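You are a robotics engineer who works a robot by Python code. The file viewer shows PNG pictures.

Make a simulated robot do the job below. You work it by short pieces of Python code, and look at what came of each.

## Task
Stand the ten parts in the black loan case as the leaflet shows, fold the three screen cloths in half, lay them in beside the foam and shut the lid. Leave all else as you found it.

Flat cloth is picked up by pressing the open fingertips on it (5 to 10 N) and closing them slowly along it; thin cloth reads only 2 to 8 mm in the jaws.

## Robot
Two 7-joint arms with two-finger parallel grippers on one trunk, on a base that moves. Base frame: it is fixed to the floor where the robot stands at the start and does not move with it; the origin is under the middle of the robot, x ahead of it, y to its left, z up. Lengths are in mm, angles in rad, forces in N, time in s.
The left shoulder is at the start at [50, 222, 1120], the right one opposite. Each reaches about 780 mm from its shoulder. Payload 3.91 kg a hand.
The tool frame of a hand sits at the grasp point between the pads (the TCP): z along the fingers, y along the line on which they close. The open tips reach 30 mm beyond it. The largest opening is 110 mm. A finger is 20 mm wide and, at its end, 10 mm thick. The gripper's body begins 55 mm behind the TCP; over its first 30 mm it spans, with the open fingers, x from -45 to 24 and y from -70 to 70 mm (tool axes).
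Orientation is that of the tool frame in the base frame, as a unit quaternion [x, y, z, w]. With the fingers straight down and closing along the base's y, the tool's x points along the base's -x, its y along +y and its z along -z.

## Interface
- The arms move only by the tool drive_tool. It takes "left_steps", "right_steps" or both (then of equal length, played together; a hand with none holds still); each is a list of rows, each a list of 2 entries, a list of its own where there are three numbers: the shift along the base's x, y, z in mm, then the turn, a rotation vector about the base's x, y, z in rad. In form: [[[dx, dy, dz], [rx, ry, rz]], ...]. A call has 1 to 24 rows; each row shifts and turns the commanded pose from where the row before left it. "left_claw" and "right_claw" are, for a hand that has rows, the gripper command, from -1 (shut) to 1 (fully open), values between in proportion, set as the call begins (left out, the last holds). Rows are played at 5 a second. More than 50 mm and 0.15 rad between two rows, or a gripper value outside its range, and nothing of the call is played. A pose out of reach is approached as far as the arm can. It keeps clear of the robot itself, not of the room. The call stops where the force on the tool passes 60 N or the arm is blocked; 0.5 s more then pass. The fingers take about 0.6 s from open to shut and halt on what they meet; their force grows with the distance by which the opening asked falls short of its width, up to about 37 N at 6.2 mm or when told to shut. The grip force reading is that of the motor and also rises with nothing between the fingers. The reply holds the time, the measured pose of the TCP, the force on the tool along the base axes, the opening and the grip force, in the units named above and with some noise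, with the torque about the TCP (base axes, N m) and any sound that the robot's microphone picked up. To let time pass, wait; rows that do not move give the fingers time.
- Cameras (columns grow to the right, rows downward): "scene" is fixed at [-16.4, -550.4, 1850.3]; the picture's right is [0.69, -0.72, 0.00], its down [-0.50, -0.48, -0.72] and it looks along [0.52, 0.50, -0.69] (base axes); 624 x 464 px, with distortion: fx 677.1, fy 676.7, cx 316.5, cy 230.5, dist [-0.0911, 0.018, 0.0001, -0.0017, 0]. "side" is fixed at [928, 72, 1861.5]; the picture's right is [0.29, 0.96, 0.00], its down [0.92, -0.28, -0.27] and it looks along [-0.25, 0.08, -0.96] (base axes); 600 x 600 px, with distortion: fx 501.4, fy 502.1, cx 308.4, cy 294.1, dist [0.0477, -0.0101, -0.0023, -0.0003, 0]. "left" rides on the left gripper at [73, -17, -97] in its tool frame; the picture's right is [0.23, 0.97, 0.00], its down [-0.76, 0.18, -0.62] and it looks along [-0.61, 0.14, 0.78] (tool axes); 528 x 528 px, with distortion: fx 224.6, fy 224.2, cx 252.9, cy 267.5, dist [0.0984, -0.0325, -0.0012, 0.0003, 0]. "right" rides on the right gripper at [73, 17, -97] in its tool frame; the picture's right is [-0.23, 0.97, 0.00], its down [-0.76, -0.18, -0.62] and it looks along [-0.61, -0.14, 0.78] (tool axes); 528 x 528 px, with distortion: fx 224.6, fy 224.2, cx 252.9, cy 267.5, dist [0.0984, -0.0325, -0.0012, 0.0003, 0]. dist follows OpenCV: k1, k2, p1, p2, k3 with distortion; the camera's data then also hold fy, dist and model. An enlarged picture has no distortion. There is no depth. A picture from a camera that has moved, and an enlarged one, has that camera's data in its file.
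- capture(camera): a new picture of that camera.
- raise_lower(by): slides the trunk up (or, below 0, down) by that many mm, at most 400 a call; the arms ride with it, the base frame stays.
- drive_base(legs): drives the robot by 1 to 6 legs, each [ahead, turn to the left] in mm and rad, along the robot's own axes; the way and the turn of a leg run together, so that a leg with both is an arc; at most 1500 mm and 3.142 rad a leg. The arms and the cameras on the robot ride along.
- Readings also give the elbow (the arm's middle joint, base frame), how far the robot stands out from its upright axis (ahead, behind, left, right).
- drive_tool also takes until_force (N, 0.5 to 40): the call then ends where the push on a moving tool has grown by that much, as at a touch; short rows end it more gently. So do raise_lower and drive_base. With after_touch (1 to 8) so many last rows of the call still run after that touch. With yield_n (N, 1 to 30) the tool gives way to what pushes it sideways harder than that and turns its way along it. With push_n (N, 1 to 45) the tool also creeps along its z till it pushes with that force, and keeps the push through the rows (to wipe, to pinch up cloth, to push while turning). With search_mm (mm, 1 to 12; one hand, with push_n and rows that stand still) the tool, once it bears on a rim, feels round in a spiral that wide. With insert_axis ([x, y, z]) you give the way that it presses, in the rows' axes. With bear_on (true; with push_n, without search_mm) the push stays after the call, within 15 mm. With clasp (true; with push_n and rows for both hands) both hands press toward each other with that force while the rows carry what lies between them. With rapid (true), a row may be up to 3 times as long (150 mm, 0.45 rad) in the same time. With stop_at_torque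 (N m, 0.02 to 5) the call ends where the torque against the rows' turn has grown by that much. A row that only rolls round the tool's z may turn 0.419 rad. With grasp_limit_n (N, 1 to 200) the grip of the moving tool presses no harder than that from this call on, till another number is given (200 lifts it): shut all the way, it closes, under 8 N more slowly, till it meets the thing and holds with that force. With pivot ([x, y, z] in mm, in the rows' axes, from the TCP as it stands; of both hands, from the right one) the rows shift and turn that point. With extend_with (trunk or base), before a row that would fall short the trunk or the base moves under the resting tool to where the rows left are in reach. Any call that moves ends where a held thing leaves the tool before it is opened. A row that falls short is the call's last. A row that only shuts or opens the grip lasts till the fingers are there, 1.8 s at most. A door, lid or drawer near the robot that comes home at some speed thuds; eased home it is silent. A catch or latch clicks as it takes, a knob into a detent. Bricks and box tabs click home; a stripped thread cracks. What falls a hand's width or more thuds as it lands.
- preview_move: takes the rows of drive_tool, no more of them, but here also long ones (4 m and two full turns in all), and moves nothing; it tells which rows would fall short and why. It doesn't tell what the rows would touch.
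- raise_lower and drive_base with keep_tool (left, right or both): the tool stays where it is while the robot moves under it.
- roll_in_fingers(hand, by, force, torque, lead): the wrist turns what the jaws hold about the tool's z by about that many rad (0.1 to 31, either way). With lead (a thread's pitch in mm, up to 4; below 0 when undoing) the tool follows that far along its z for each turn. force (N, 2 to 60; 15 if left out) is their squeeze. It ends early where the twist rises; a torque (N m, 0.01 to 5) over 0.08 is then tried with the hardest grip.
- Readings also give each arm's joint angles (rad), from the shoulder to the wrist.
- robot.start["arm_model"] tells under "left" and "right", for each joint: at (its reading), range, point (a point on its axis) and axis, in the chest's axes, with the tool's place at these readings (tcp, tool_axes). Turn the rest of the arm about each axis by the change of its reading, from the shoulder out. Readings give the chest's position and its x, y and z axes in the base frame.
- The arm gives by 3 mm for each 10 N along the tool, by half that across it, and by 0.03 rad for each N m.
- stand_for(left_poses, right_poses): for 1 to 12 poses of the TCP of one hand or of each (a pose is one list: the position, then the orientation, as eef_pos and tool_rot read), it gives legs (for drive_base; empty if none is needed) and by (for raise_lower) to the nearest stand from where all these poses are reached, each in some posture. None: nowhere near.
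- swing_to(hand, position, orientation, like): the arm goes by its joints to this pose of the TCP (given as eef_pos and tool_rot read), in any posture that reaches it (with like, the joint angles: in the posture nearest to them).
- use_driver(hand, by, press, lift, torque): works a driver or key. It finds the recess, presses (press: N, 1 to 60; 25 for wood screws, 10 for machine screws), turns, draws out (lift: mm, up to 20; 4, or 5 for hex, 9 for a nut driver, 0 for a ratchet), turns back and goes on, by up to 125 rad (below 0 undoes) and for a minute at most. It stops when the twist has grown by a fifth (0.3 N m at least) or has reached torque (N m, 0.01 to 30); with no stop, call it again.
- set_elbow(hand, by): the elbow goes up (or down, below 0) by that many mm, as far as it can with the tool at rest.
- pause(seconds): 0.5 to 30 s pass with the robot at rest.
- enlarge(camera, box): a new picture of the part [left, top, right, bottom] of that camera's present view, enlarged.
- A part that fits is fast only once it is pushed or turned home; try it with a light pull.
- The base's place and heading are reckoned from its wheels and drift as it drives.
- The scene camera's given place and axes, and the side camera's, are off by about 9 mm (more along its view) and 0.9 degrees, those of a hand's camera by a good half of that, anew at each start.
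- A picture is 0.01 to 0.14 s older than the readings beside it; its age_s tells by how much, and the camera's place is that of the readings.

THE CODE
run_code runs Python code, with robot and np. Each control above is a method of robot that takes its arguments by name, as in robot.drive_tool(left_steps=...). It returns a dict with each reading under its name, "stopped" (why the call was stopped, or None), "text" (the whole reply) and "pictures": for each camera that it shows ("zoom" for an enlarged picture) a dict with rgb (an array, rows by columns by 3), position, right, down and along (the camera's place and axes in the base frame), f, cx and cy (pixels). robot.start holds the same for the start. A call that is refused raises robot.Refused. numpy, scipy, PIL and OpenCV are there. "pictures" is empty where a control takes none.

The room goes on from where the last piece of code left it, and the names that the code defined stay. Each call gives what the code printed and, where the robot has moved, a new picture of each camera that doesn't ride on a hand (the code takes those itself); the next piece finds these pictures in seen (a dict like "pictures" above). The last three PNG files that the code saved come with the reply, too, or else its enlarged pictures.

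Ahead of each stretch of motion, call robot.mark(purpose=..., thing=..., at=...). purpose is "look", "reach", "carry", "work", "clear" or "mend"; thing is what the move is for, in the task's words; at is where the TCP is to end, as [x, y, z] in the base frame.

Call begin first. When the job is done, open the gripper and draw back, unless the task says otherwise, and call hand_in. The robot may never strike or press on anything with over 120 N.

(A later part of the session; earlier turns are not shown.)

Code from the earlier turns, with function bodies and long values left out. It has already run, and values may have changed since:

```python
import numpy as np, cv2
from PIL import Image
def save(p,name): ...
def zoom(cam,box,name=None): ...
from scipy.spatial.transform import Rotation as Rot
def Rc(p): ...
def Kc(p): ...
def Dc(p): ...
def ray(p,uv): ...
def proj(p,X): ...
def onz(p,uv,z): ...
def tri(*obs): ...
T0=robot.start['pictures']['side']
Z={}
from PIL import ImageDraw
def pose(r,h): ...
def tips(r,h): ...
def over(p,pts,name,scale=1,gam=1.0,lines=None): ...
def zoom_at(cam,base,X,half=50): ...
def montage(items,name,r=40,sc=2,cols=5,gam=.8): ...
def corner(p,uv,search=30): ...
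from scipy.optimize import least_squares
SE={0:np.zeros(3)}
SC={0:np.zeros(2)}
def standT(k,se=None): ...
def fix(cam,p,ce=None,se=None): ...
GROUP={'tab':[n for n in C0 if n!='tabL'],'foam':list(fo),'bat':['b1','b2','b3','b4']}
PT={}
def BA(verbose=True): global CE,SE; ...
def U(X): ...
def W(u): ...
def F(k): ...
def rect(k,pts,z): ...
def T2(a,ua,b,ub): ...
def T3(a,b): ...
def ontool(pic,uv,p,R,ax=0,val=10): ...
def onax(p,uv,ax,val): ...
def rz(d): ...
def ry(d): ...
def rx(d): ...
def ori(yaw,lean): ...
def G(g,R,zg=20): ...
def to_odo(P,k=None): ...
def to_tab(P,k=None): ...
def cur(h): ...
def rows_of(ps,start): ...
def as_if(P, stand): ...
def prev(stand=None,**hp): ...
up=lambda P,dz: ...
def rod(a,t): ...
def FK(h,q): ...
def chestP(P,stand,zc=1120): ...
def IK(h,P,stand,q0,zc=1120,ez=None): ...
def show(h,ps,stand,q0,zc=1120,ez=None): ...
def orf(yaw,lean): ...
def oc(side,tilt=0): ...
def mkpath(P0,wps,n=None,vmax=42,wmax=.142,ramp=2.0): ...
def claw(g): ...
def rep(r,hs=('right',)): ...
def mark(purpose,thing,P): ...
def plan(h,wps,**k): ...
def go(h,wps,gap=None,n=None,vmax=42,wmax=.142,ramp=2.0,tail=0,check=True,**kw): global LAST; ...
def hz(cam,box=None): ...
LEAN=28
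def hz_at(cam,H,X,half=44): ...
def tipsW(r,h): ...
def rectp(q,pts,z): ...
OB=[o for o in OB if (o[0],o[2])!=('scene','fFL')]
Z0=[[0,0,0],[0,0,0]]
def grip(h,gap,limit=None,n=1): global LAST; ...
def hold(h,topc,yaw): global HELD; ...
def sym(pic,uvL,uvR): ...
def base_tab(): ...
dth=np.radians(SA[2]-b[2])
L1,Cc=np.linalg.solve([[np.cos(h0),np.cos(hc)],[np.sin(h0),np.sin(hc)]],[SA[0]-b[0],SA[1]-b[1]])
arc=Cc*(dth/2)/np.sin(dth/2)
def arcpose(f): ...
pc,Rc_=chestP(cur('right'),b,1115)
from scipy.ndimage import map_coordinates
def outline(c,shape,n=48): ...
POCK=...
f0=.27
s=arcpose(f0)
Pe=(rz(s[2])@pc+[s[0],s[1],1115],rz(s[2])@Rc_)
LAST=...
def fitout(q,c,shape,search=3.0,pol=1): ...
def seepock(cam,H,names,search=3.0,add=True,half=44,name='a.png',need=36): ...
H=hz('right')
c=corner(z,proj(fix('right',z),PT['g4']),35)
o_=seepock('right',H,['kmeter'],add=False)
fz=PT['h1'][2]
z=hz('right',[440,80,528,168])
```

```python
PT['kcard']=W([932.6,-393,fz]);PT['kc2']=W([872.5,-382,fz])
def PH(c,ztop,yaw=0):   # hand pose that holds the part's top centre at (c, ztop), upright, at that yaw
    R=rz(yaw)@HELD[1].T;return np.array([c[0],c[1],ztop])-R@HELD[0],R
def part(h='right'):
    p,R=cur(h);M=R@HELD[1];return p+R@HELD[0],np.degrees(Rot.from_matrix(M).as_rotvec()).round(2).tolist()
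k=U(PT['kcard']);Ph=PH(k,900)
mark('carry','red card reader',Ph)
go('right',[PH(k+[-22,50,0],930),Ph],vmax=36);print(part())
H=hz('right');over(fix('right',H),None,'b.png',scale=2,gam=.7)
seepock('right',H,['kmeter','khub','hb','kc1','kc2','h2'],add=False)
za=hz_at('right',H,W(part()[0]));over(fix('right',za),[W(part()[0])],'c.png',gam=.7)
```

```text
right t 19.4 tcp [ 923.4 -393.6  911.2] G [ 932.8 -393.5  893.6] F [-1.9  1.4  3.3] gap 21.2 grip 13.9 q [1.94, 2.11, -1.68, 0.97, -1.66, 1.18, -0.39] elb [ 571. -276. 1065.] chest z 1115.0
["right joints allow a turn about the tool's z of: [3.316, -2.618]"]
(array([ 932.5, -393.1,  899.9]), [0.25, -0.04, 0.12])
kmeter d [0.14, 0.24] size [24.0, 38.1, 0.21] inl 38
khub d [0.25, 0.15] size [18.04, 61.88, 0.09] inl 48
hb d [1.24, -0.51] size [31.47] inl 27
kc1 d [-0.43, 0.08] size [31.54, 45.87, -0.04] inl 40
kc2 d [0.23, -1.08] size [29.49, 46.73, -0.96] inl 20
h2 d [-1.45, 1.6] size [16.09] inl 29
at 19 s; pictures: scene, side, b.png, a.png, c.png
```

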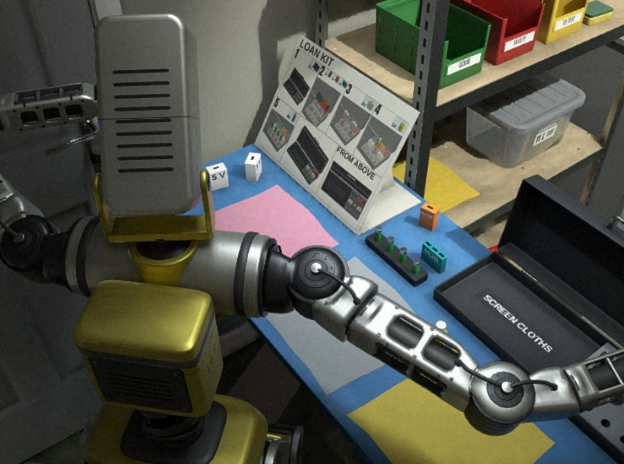

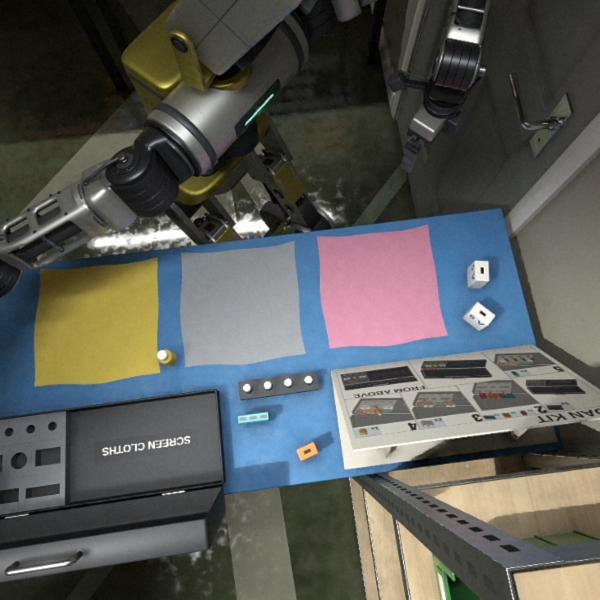

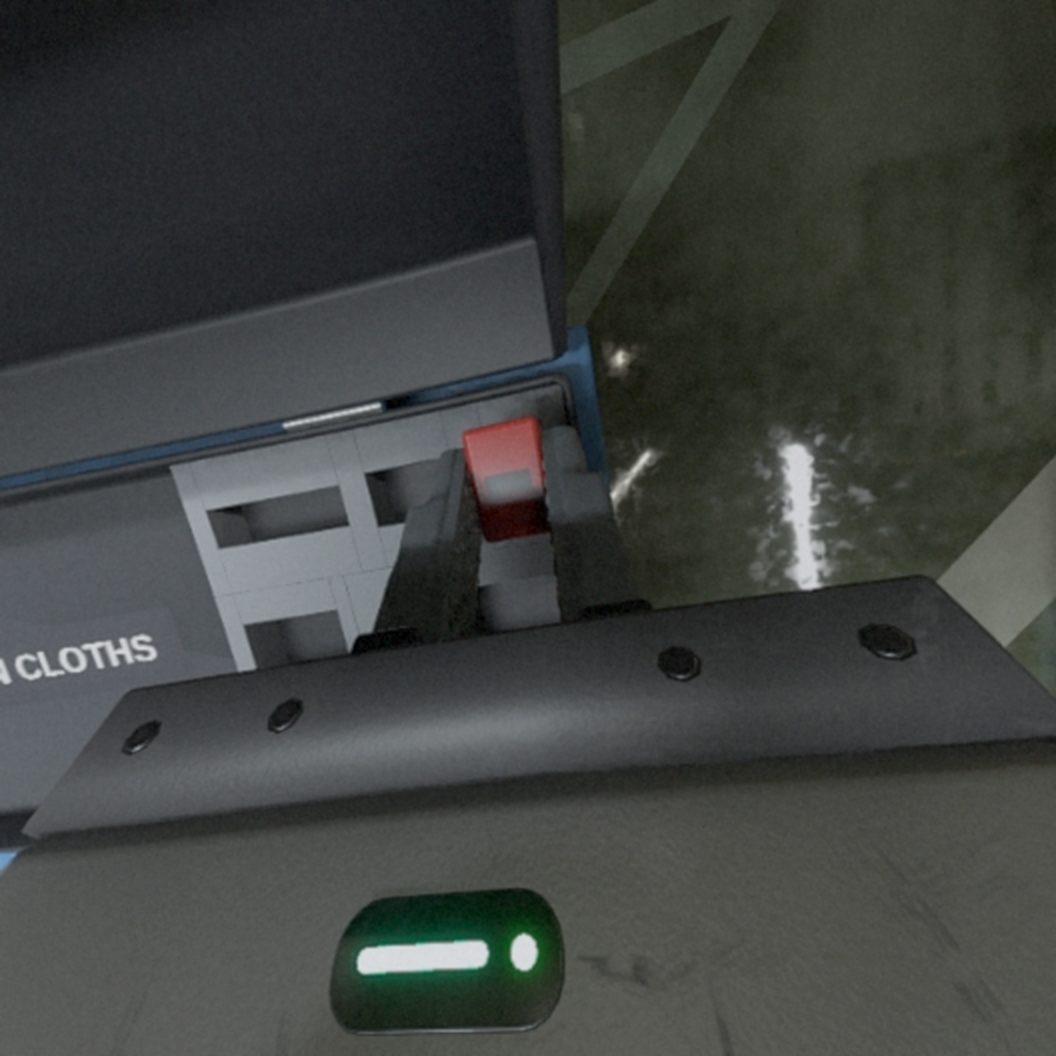

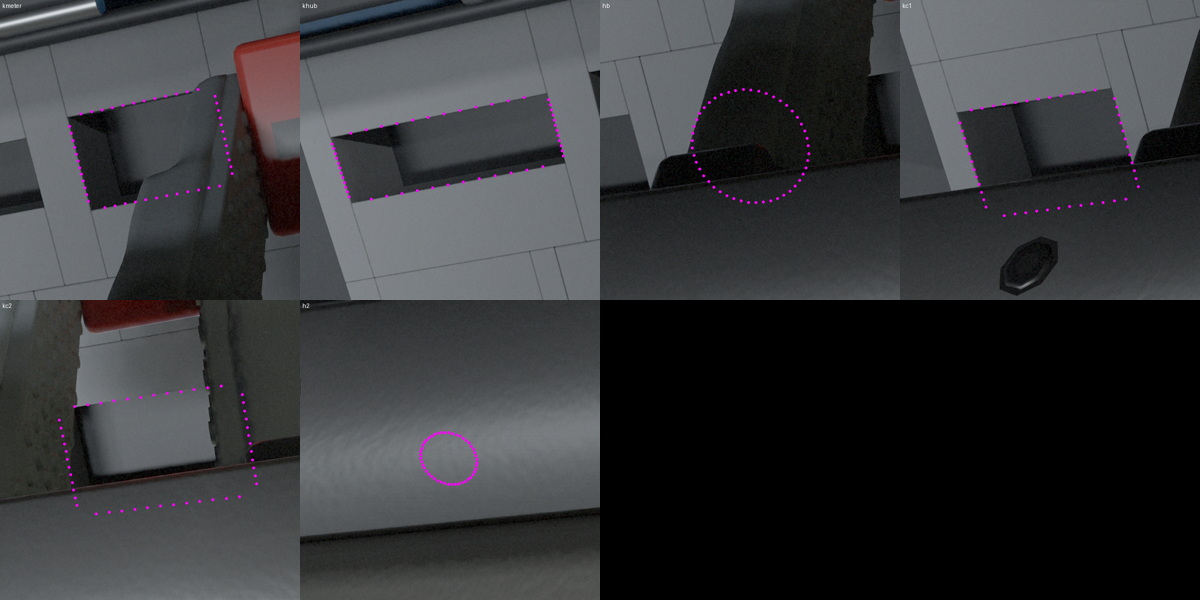

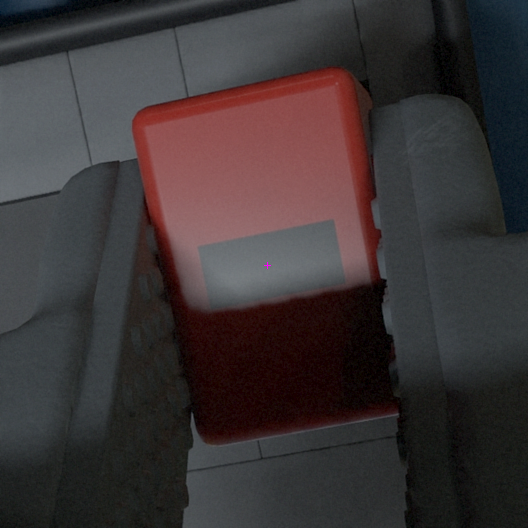

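```python
qz=fix('right',za)
print([U(onz(qz,uv,fz)) for uv in((177,30),(187,92),(354,3),(365,72))])
def rehold(z,uv,h='right'):
    global HELD
    c=U(onz(fix(h,z),uv,part(h)[0][2]));p,R=cur(h);print('top seen',c,'was',part(h)[0]);HELD=(R.T@(c-p),HELD[1])
rehold(za,(271,264.5))
def insert(c,ztop,zseat,yaw=0,h='right',f=7):
    global LAST
    Pe=PH(c,zseat-1.0,yaw)
    go(h,[PH(c,ztop,yaw),Pe],vmax=5,ramp=1,until_force=f);print(part(h))
k2=k+[.2,.2,0]
mark('carry','red card reader',PH(k2,869.5))
insert(k2,895,869.5)
```

```text
[array([ 962.2, -380.1,  843.7]), array([ 954. , -379.7,  843.7]), array([ 960.6, -403.8,  843.7]), array([ 951.7, -403.6,  843.7])]
top seen [ 932.5 -393.4  899.9] was [ 932.5 -393.1  899.9]
right t 21.3 tcp [ 924.1 -392.6  882. ] G [ 933.5 -392.6  864.3] F [-2.5 -0.9  7.2] gap 21.2 grip 13.7 q [2.01, 2.11, -1.78, 0.95, -1.67, 1.12, -0.4] elb [ 572. -273. 1053.] chest z 1114.5
["right joints allow a turn about the tool's z of: [3.491, -2.618]"]
(array([ 933.2, -392.5,  870.7]), [-0.09, 0.07, 0.04])
at 21 s; pictures: scene, side
```

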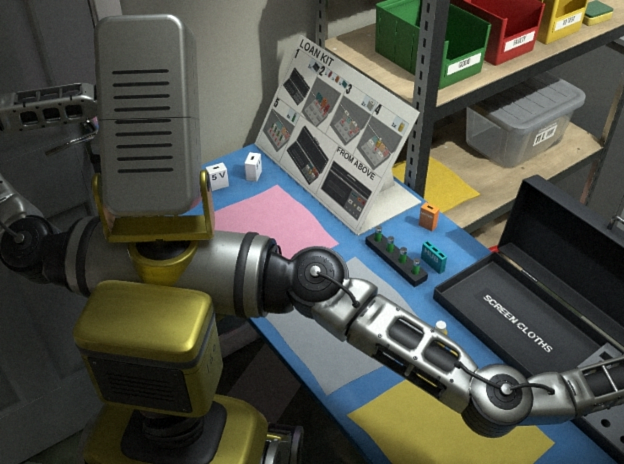

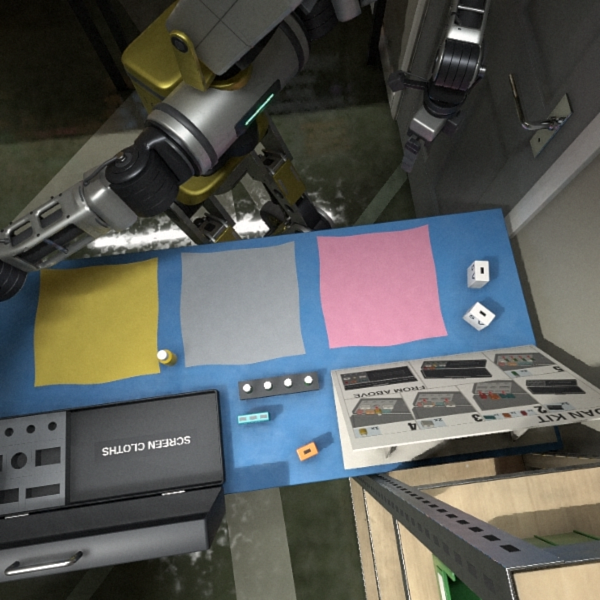

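```python
def letgo(gap,h='right',lift=1.5):
    global LAST
    LAST=robot.drive_tool(**{h+'_steps':[Z0,[[0,0,lift],[0,0,0]]],h+'_claw':claw(gap)});rep(LAST,(h,))
def Gc(h='right'):
    p,R=cur(h);return p+R@[0,0,20],R
g,R=Gc();mark('clear','red card reader',G(g+[0,0,2],R))
letgo(30)
H=hz('right');za=hz_at('right',H,W(part()[0]));over(fix('right',za),None,'b.png',gam=.7)
hb_=U(PT['hub']);print(hb_)
Ph=G([hb_[0],hb_[1],897],orf(-.6,LEAN))
mark('reach','teal hub',Ph)
go('right',[G(g+[-6,3,32],R),G((890,-300,928),orf(0,LEAN)),G((860,20,925),orf(0,LEAN)),Ph],gap=80)
H=hz('right');over(fix('right',H),[PT[n] for n in('hub','meter','b1','b2','b3','b4')],'a.png',scale=2,gam=.7)
za=hz_at('right',H,PT['hub'],62);over(fix('right',za),[PT['hub']],'c.png',gam=.8)
```

```text
right t 22.5 tcp [ 924.7 -389.9  882.2] G [ 934.  -389.8  864.5] F [-2.1  3.9  3.7] gap 29.5 grip 0.0 q [2.01, 2.11, -1.78, 0.96, -1.66, 1.13, -0.4] elb [ 572. -273. 1053.] chest z 1114.4
["right joints allow a turn about the tool's z of: [3.491, -2.618]"]
[854.4 116.9 864.2]
right t 26.1 tcp [844.1 114.8 913.7] G [853.4 114.5 896. ] F [-4.  -1.5  0.2] gap 80.2 grip 0.1 q [1.76, 1.44, -1.9, 2.17, -2.12, 1.44, 1.6] elb [ 719. -166. 1120.] chest z 1115.7
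["right joints allow a turn about the tool's z of: [1.396, -4.538]"]
at 26 s; pictures: scene, side, b.png, a.png, c.png
```

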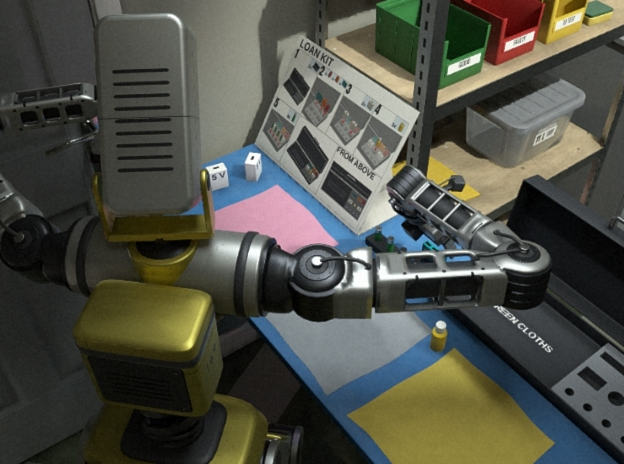

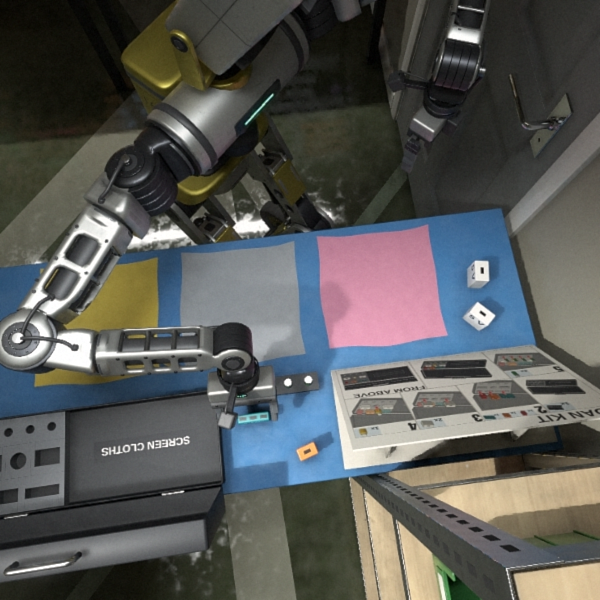

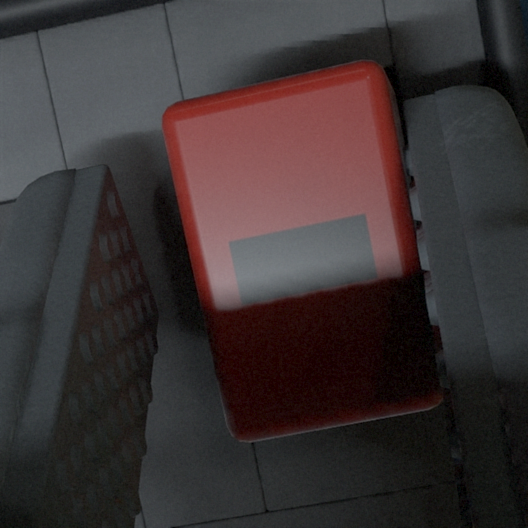

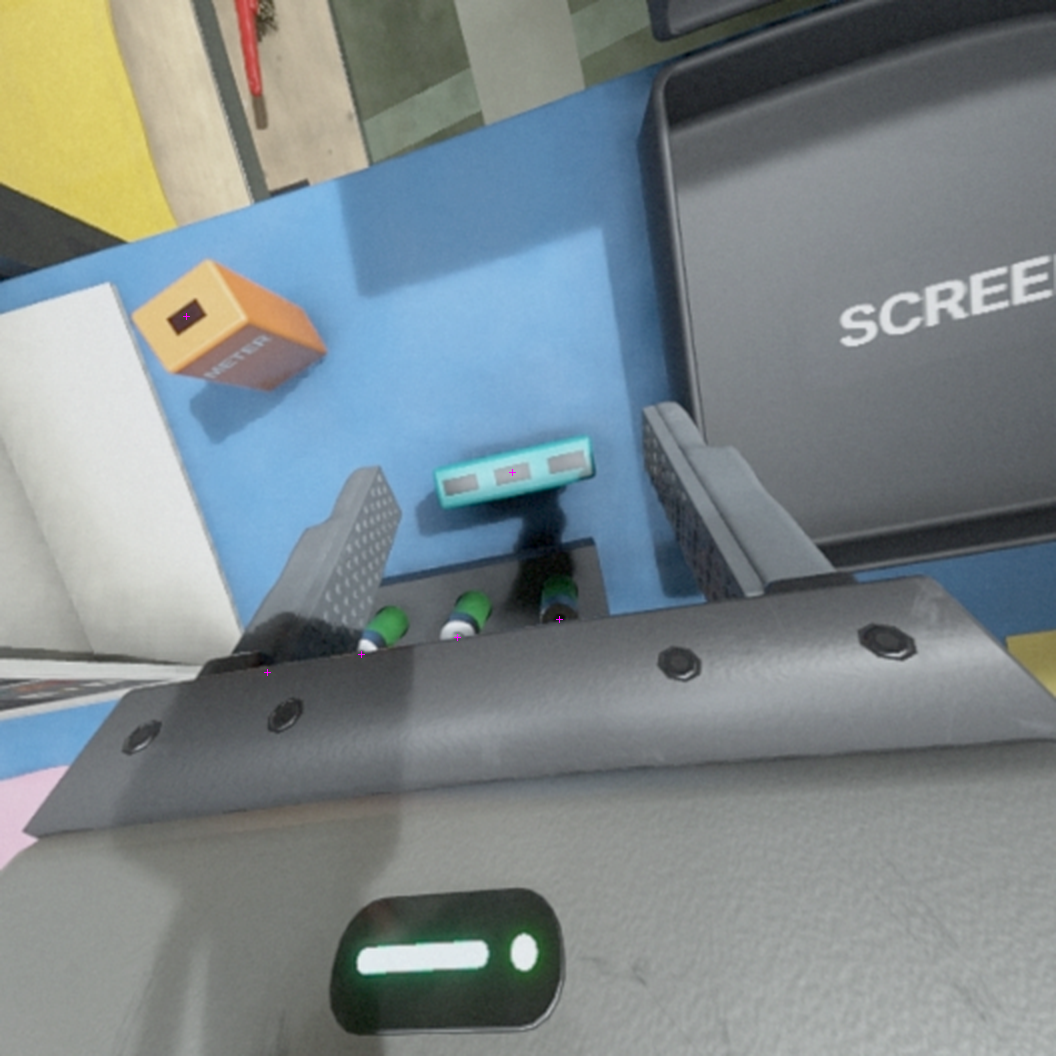

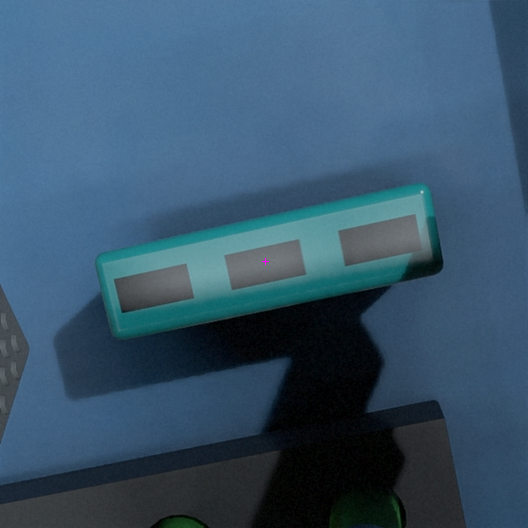

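```python
qz=fix('right',za);zt=PT['hub'][2]
c=rectp(qz,[(114,279),(415,214),(421,250),(122,313)],zt)
OB.append(['right',za,'hub',proj(qz,W(c))])
zm=hz_at('right',H,PT['meter']);over(fix('right',zm),[PT['meter']],'a.png')
Pg=G([c[0],c[1],zt-7],orf(-.6,LEAN))
mark('reach','teal hub',Pg)
go('right',[Pg],vmax=16)
grip('right',0,limit=16)
hold('right',c,-.6)
H=hz('right');za=hz_at('right',H,W(c),80);over(fix('right',za),[W(c)],'b.png',gam=.8)
```

```text
c [853.9 117.1 864.2] a 53.2 -90.6 b 6.1 178.8
right t 27.4 tcp [845.1 116.7 874.9] G [854.6 116.6 857.3] F [-0.9  0.7  2.9] gap 80.2 grip 0.0 q [1.66, 1.42, -1.94, 2.14, -2.22, 1.34, 1.66] elb [ 723. -160. 1114.] chest z 1115.7
["right joints allow a turn about the tool's z of: [1.222, -4.712]"]
right t 29.2 tcp [845.  116.5 874.9] G [854.5 116.5 857.3] F [-1.3  0.7  2.1] gap 59.2 grip 13.8 q [1.66, 1.42, -1.94, 2.14, -2.22, 1.34, 1.65] elb [ 722. -161. 1114.] chest z 1115.7
["right joints allow a turn about the tool's z of: [1.222, -4.712]"]
in hand [ 2.7 -0.6 13.6]
at 29 s; pictures: scene, side, a.png, b.png
```

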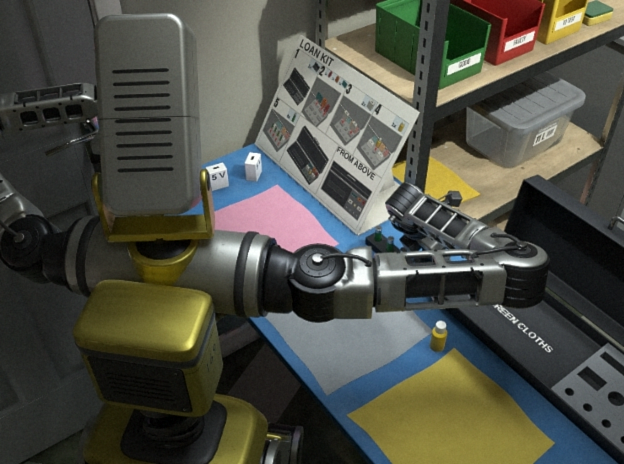

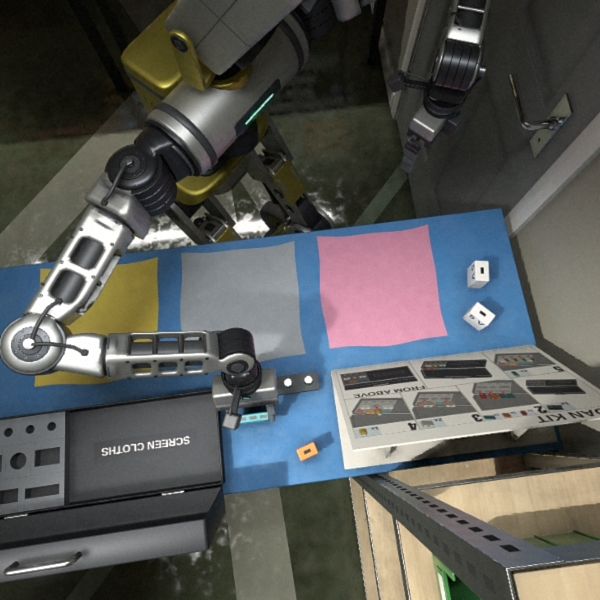

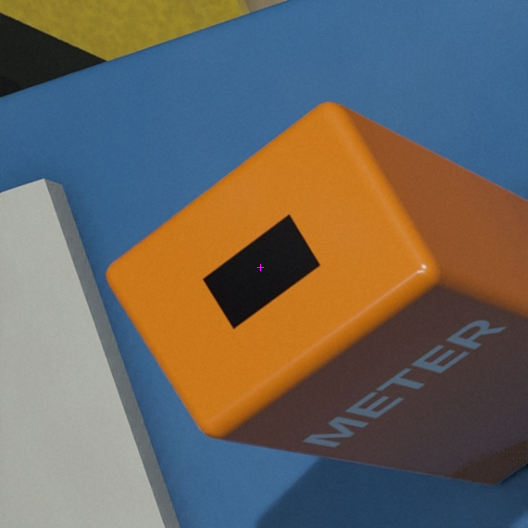

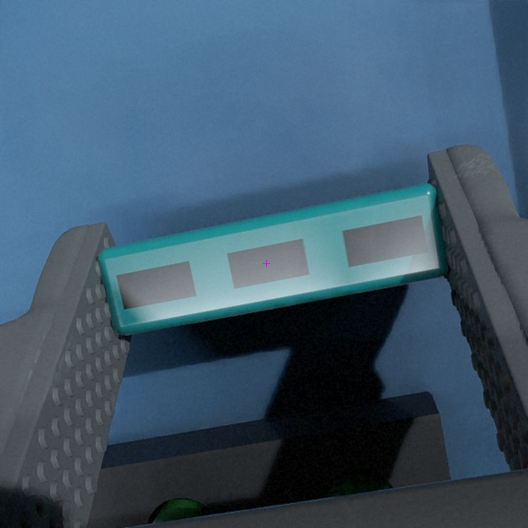

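```python
OB.append(['right',zm,'meter',np.array([261.5,271.5])])
def rectq(q,pts,z):
    P=np.array([U(onz(q,uv,z)) for uv in pts]);c=P.mean(0);a=(P[1]-P[0]+P[2]-P[3])/2;b=(P[3]-P[0]+P[2]-P[1])/2
    ang=np.degrees(np.arctan2(a[1],a[0]))+90;print('c',c,'len',round(np.linalg.norm(a),1),round(np.linalg.norm(b),1),'yaw',round(ang,2),round(np.degrees(np.arctan2(-b[1],-b[0])),2));return c,ang
c,ang=rectq(fix('right',za),[(117,276),(422,215),(428,251),(124,310)],zt);hold('right',c,ang)
k=U(PT['khub']);Ph=PH(k,898)
mark('carry','teal hub',Ph)
go('right',[PH(c+[2,-8,0],903,ang),PH([868,30],922),PH([915,-210],920),Ph]);print(part())
H=hz('right');over(fix('right',H),None,'b.png',scale=1,gam=.7)
seepock('right',H,['kmeter','kc1','hb','kc2'],add=False)
za=hz_at('right',H,W(part()[0]),110)
def box3(c,du,dv,z): return W([[c[0]+a*du/2,c[1]+b*dv/2,z] for a,b in((1,1),(1,-1),(-1,-1),(-1,1),(1,1))])
over(fix('right',za),[W(part()[0])],'c.png',gam=.7,scale=2,lines=[box3(U(PT[n]),*POCK[n],fz) for n in('kmeter','kc1','kcard')])
```

```text
c [853.8 116.8 864.2] len 53.4 6.1 yaw -0.23 -1.05
in hand [ 2.6 -0.3 13.6]
right t 32.2 tcp [ 923.4 -284.9  908.6] G [ 932.8 -284.9  891. ] F [-2.7  0.3  1.6] gap 59.2 grip 13.9 q [1.87, 2.19, -1.75, 1.46, -1.78, 1.13, 0.08] elb [ 545. -284. 1065.] chest z 1115.0
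["right joints allow a turn about the tool's z of: [2.967, -2.967]"]
(array([ 932.1, -284.6,  897.9]), [-0.01, 0.11, -0.23])
kmeter d [0.34, -0.98] size [24.06, 38.05, -0.17] inl 37
kc1 d [0.11, -0.99] size [30.71, 46.18, 0.12] inl 37
hb d [0.68, 0.44] size [27.02] inl 30
kc2 d [1.4, -1.04] size [28.0, 46.3, -0.14] inl 33
at 32 s; pictures: scene, side, b.png, a.png, c.png
```

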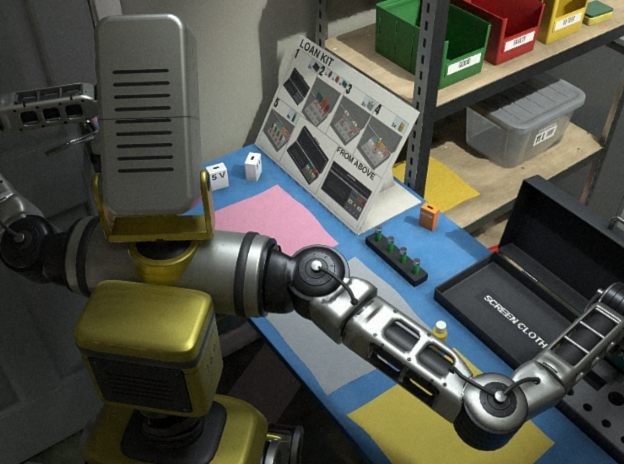

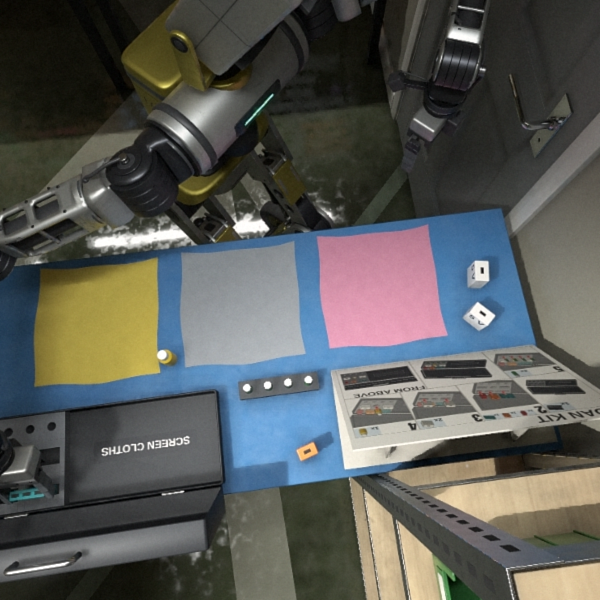

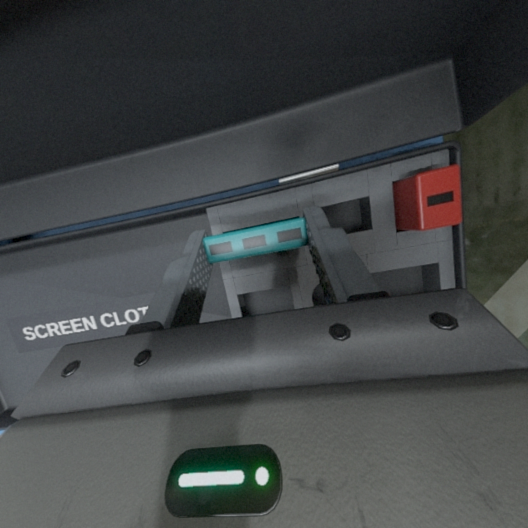

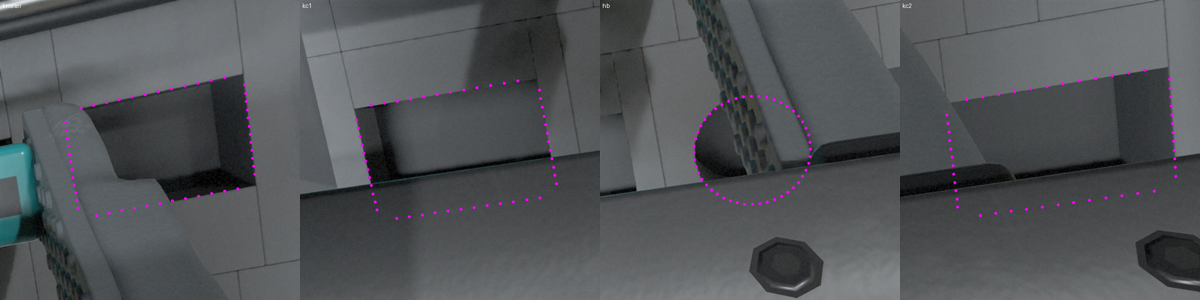

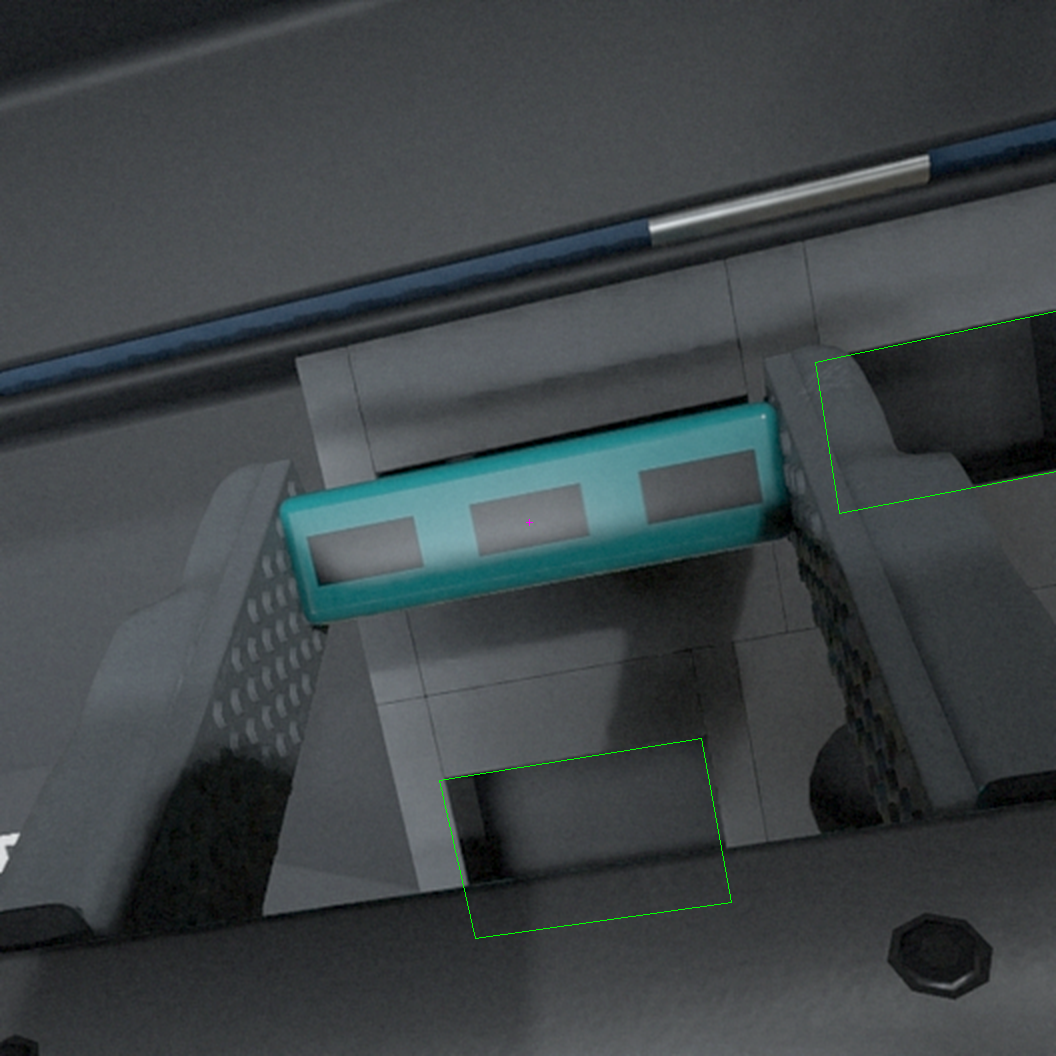

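```python
seepock('side',T0,['h1','h2','h3'],half=50,add=False)
qz=fix('right',za);s2=lambda L:[(np.array(a)+.5)/2-.5 for a in L]
c,ang=rectq(qz,s2([(308,537),(755,450),(763,503),(318,586)]),part()[0][2]);print(part())
print('pocket back edge',[U(onz(qz,uv,fz)) for uv in s2([(376,473),(747,396)])])
p,R=cur('right');HELD=(R.T@(c-p),HELD[1])
k2=k+[.35,-1.0,0]
mark('carry','teal hub',PH(k2,867))
insert(k2,893,867.2,yaw=.15)
```

```text
h1 d [0.39, -1.22] size [16.37] inl 48
h2 d [0.27, -1.27] size [16.33] inl 48
h3 d [0.25, -1.26] size [16.33] inl 40
c [ 932.3 -284.6  897.9] len 53.3 6.0 yaw -0.47 -1.43
(array([ 932.1, -284.6,  897.9]), [-0.01, 0.11, -0.23])
pocket back edge [array([ 941.8, -254.1,  843.7]), array([ 941.7, -315.9,  843.7])]
right t 34.1 tcp [ 923.9 -284.4  878.8] G [ 933.4 -284.3  861.2] F [-2.6 -1.2  4.8] gap 59.2 grip 14.1 q [1.89, 2.19, -1.85, 1.44, -1.78, 1.04, 0.07] elb [ 546. -283. 1061.] chest z 1115.0
["right joints allow a turn about the tool's z of: [3.316, -2.967]"]
(array([ 932.9, -284.1,  868.1]), [-0.0, -0.0, 0.25])
at 34 s; pictures: scene, side, a.png
```

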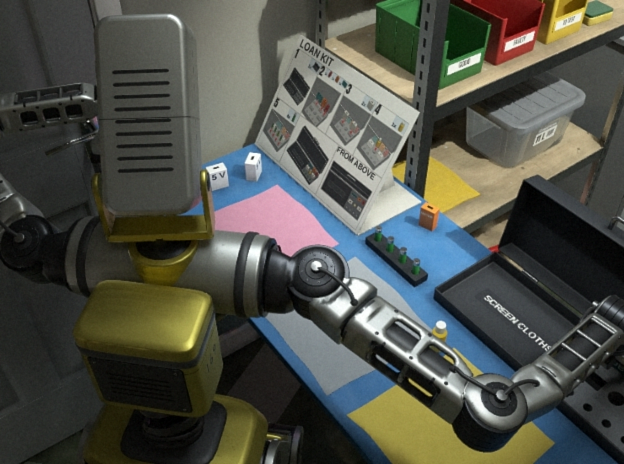

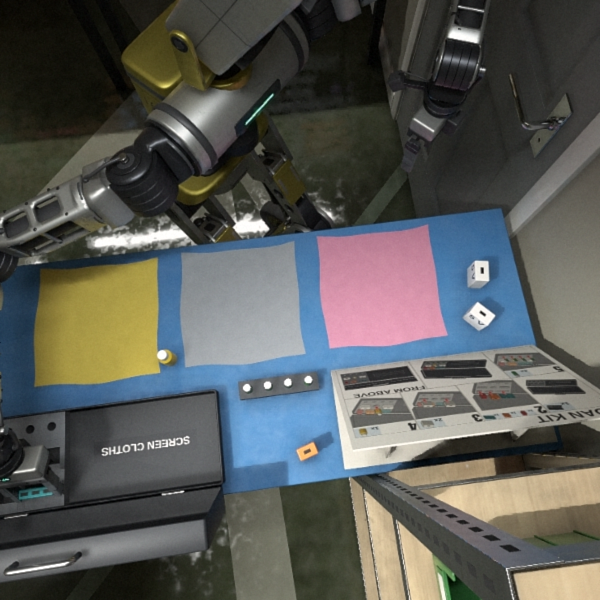

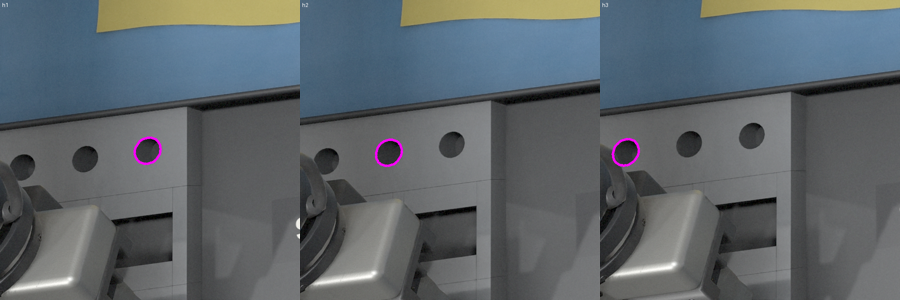

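```python
g,R=Gc();mark('clear','teal hub',G(g+[0,0,2],R))
letgo(68)
m=U(PT['meter']);print(m)
Ph=G([m[0]-.3,m[1],906],orf(16,LEAN))
mark('reach','orange meter',Ph)
go('right',[G(g+[-4,4,32],R),G((905,-180,922),orf(3,LEAN)),G((915,120,925),orf(14,LEAN)),Ph],gap=58)
H=hz('right');over(fix('right',H),[PT[n] for n in('meter','b1','b2','b3','b4')],'a.png',scale=1,gam=.7)
za=hz_at('right',H,PT['meter'],44);over(fix('right',za),[PT['meter']],'c.png',gam=.8)
seepock('side',T0,['h1','h2','h3','hb','kc1'],half=50,add=False,name='b.png')
```

```text
right t 35.0 tcp [ 924.  -284.4  878.7] G [ 933.5 -284.3  861.1] F [-1.6 -1.1  1.4] gap 68.2 grip 0.1 q [1.88, 2.19, -1.85, 1.44, -1.78, 1.04, 0.07] elb [ 546. -283. 1061.] chest z 1114.9
["right joints allow a turn about the tool's z of: [3.316, -2.967]"]
[928.3 211.9 874. ]
right t 38.4 tcp [918.5 209.2 923.2] G [927.5 211.8 905.5] F [-3.6 -0.6  0.4] gap 58.0 grip 0.0 q [1.72, 1.16, -1.83, 1.75, -1.99, 1.23, 1.2] elb [ 755.  -90. 1130.] chest z 1114.8
["right joints allow a turn about the tool's z of: [1.745, -4.189]"]
h1 d [0.3, -0.9] size [16.36] inl 48
h2 d [0.28, -0.96] size [16.35] inl 48
h3 d [0.23, -0.88] size [16.34] inl 47
hb d [0.25, -0.87] size [29.91] inl 48
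kc1 d [0.43, -0.72] size [30.09, 46.18, 0.12] inl 40
at 39 s; pictures: scene, side, a.png, c.png, b.png
```

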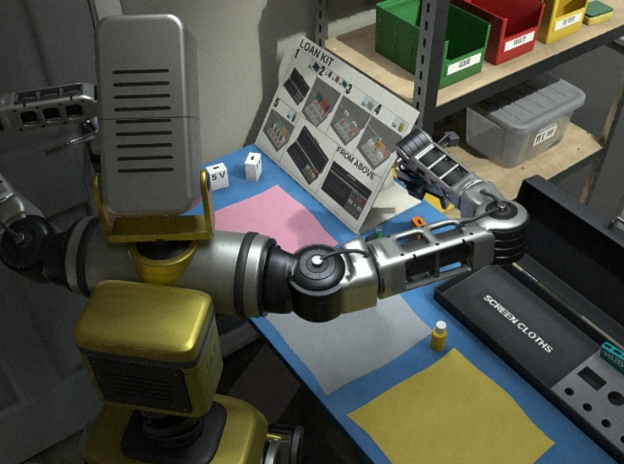

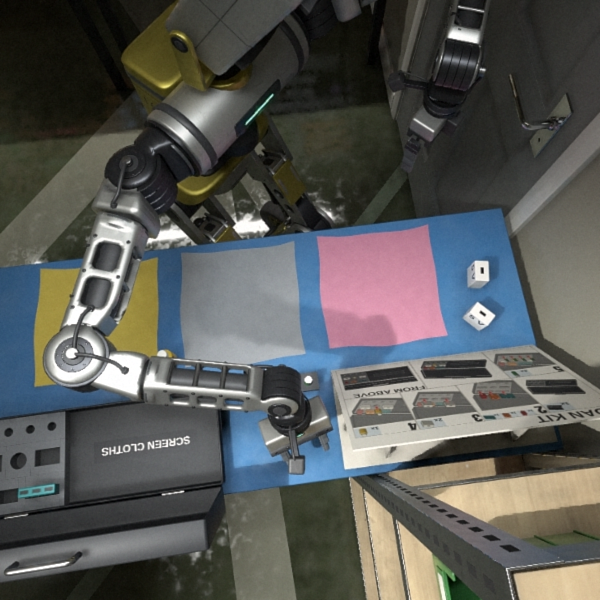

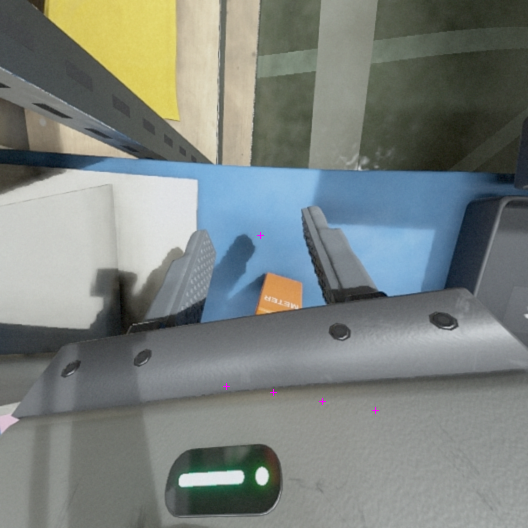

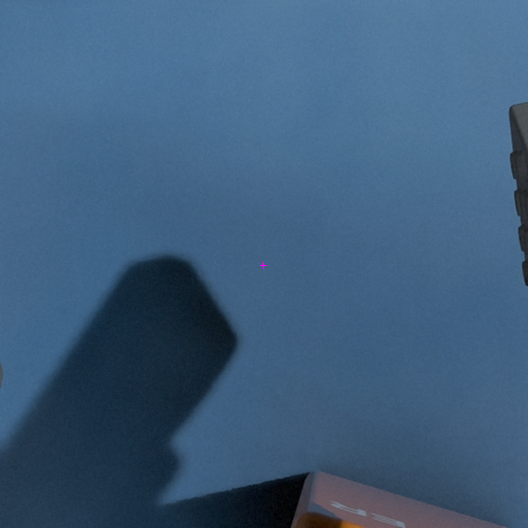

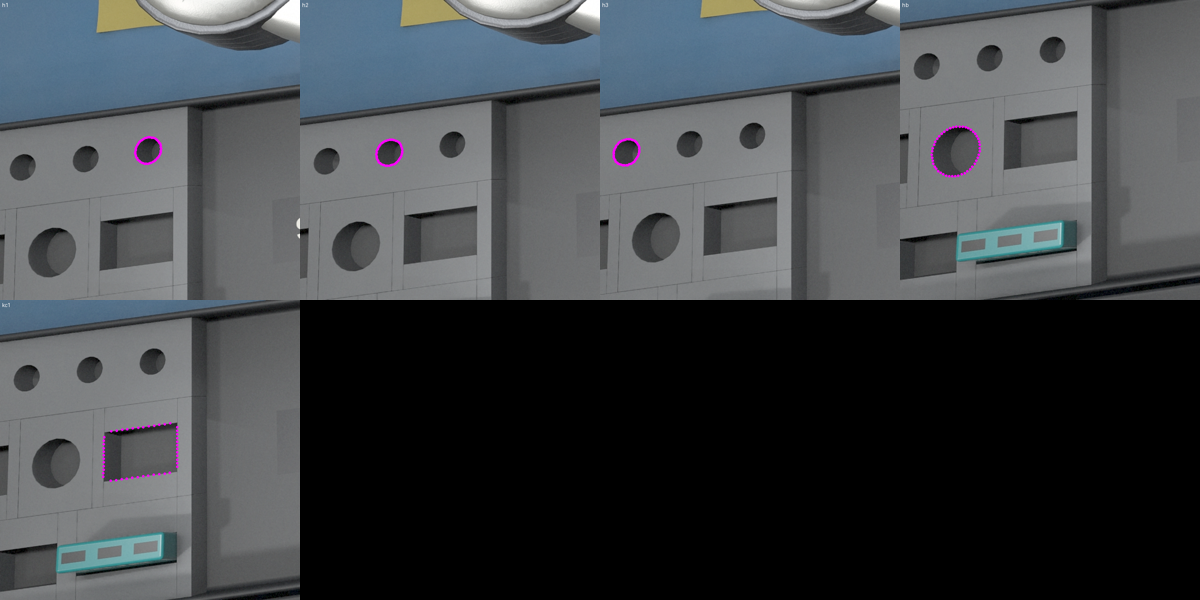

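```python
print(LAST['text'])
zs=zoom('scene',[370,185,474,262],'a.png');zt_=zoom('side',[250,380,350,480],'b.png');zr=hz('right',[215,235,335,355]);save(zr,'c.png')
```

```text
t: 38.4
left_eef_pos: [459.5, 439.9, 1014.8]
left_tool_rot: [-0.309, 0.951, 0.0, 0.0]
left_ft_force: [-0.2, -0.2, 0.4]
left_moment: [0.0, -0.04, 0.15]
left_finger_gap: 110.0
left_grasp_force: 0.1
left_joint angles: [2.056, 0.953, -1.796, 2.14, 1.897, -1.569, 1.157]
left_elbow: [201.0, 569.0, 1199.0]
right_eef_pos: [934.8, 59.2, 923.2]
right_tool_rot: [0.969, 0.058, 0.242, -0.014]
right_ft_force: [-3.6, -0.6, 0.4]
right_moment: [-0.13, -0.32, -0.04]
right_finger_gap: 58.0
right_grasp_force: 0.0
right_joint angles: [1.717, 1.155, -1.834, 1.749, -1.993, 1.23, 1.203]
right_elbow: [727.0, -211.0, 1130.0]
right joints allow a turn about the tool's z of: [1.745, -4.189]
trunk travel left (down, up): [-357.0, 126.0]
robot x, y, heading: [288.8, 74.7, 0.627]
stands out: [550.0, 290.0, 520.0, 550.0]
chest position: [289.9, 73.5, 1114.8]
chest axes: [[0.8101, 0.5863, 0.0], [-0.5863, 0.8101, 0.0], [0.0, 0.0, 1.0]]
at 39 s; pictures: a.png, b.png, c.png
```

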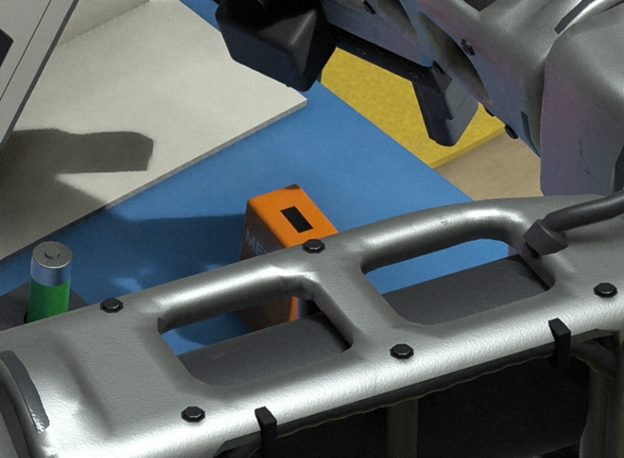

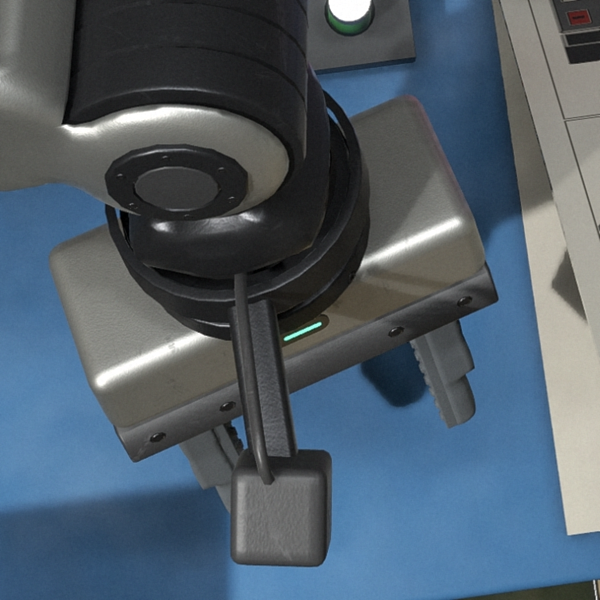

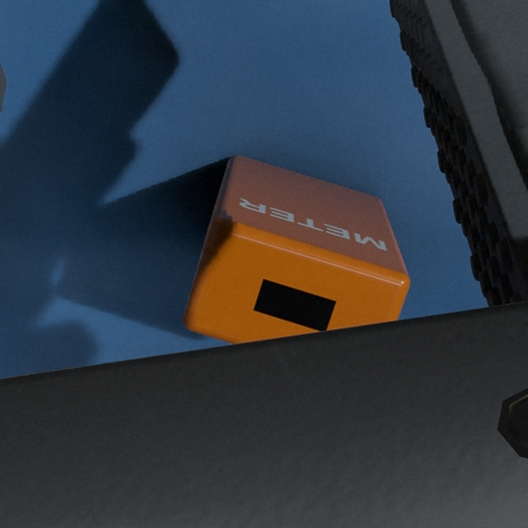

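```python
X,e=tri((fix('right',zr),(294,305.5)),(fix('scene',zs),(297,218)));print(U(X),e)
zt=874.0
c,ang=rectq(fix('right',zr),[(263,279),(336,301),(326,332),(253,310)],zt)
print('long top edge',[U(onz(fix('right',zr),uv,zt-1)) for uv in((235,222),(408,275))])
print('bottom edge',[U(onz(fix('right',zr),uv,820.5)) for uv in((234,155),(378,196))])
zA=zoom('side',[230,360,330,470]);zB=zoom('side',[435,250,525,340])
Image.fromarray(np.hstack([zA['rgb']//2+Z['t_bat']['rgb']//2,zB['rgb']//2+Z['t_chg']['rgb']//2])).save('a.png')
```

```text
[877.8 190.6 874.8] [0.3, 0.3]
c [877.3 190.7 874. ] len 13.2 6.0 yaw -11.25 -11.25
long top edge [array([891. , 202.4, 873. ]), array([884.7, 171.9, 873. ])]
bottom edge [array([891.5, 205.2, 820.5]), array([885.3, 172.4, 820.5])]
at 39 s; pictures: a.png
```

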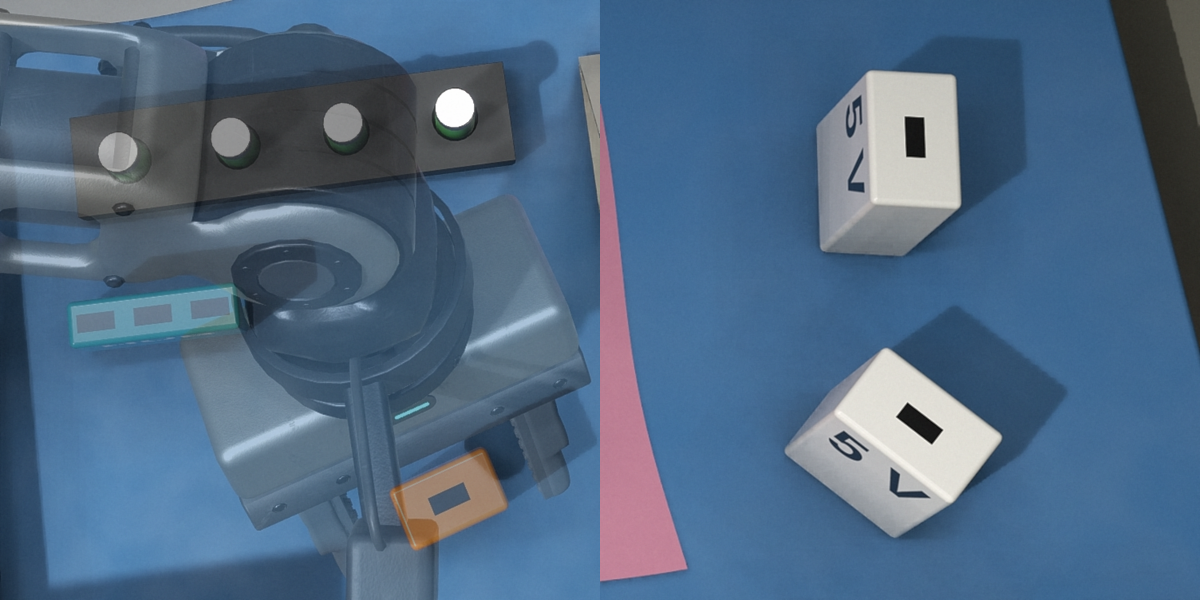

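```python
OB=[o for o in OB if not(o[2]=='meter' and o[1] is None)]
Ph=G([c[0],c[1],893],orf(-11.3,LEAN))
mark('reach','orange meter',Ph)
go('right',[G([895,198,904],orf(-2,LEAN)),Ph],vmax=25,wmax=.1)
H=hz('right');za=hz_at('right',H,W(c),50);over(fix('right',za),[W(c)],'c.png',gam=.8,lines=[W(outline(c,(22,36,-11.3))[0][i::4]) for i in (0,1)])
```

```text
right t 41.2 tcp [868.3 192.4 911.2] G [877.6 190.6 893.6] F [-1.   0.   0.5] gap 58.0 grip 0.1 q [1.68, 1.1, -1.82, 1.9, -2.06, 1.52, 1.82] elb [ 760.  -74. 1126.] chest z 1114.8
["right joints allow a turn about the tool's z of: [1.222, -4.887]"]
at 41 s; pictures: scene, side, c.png
```

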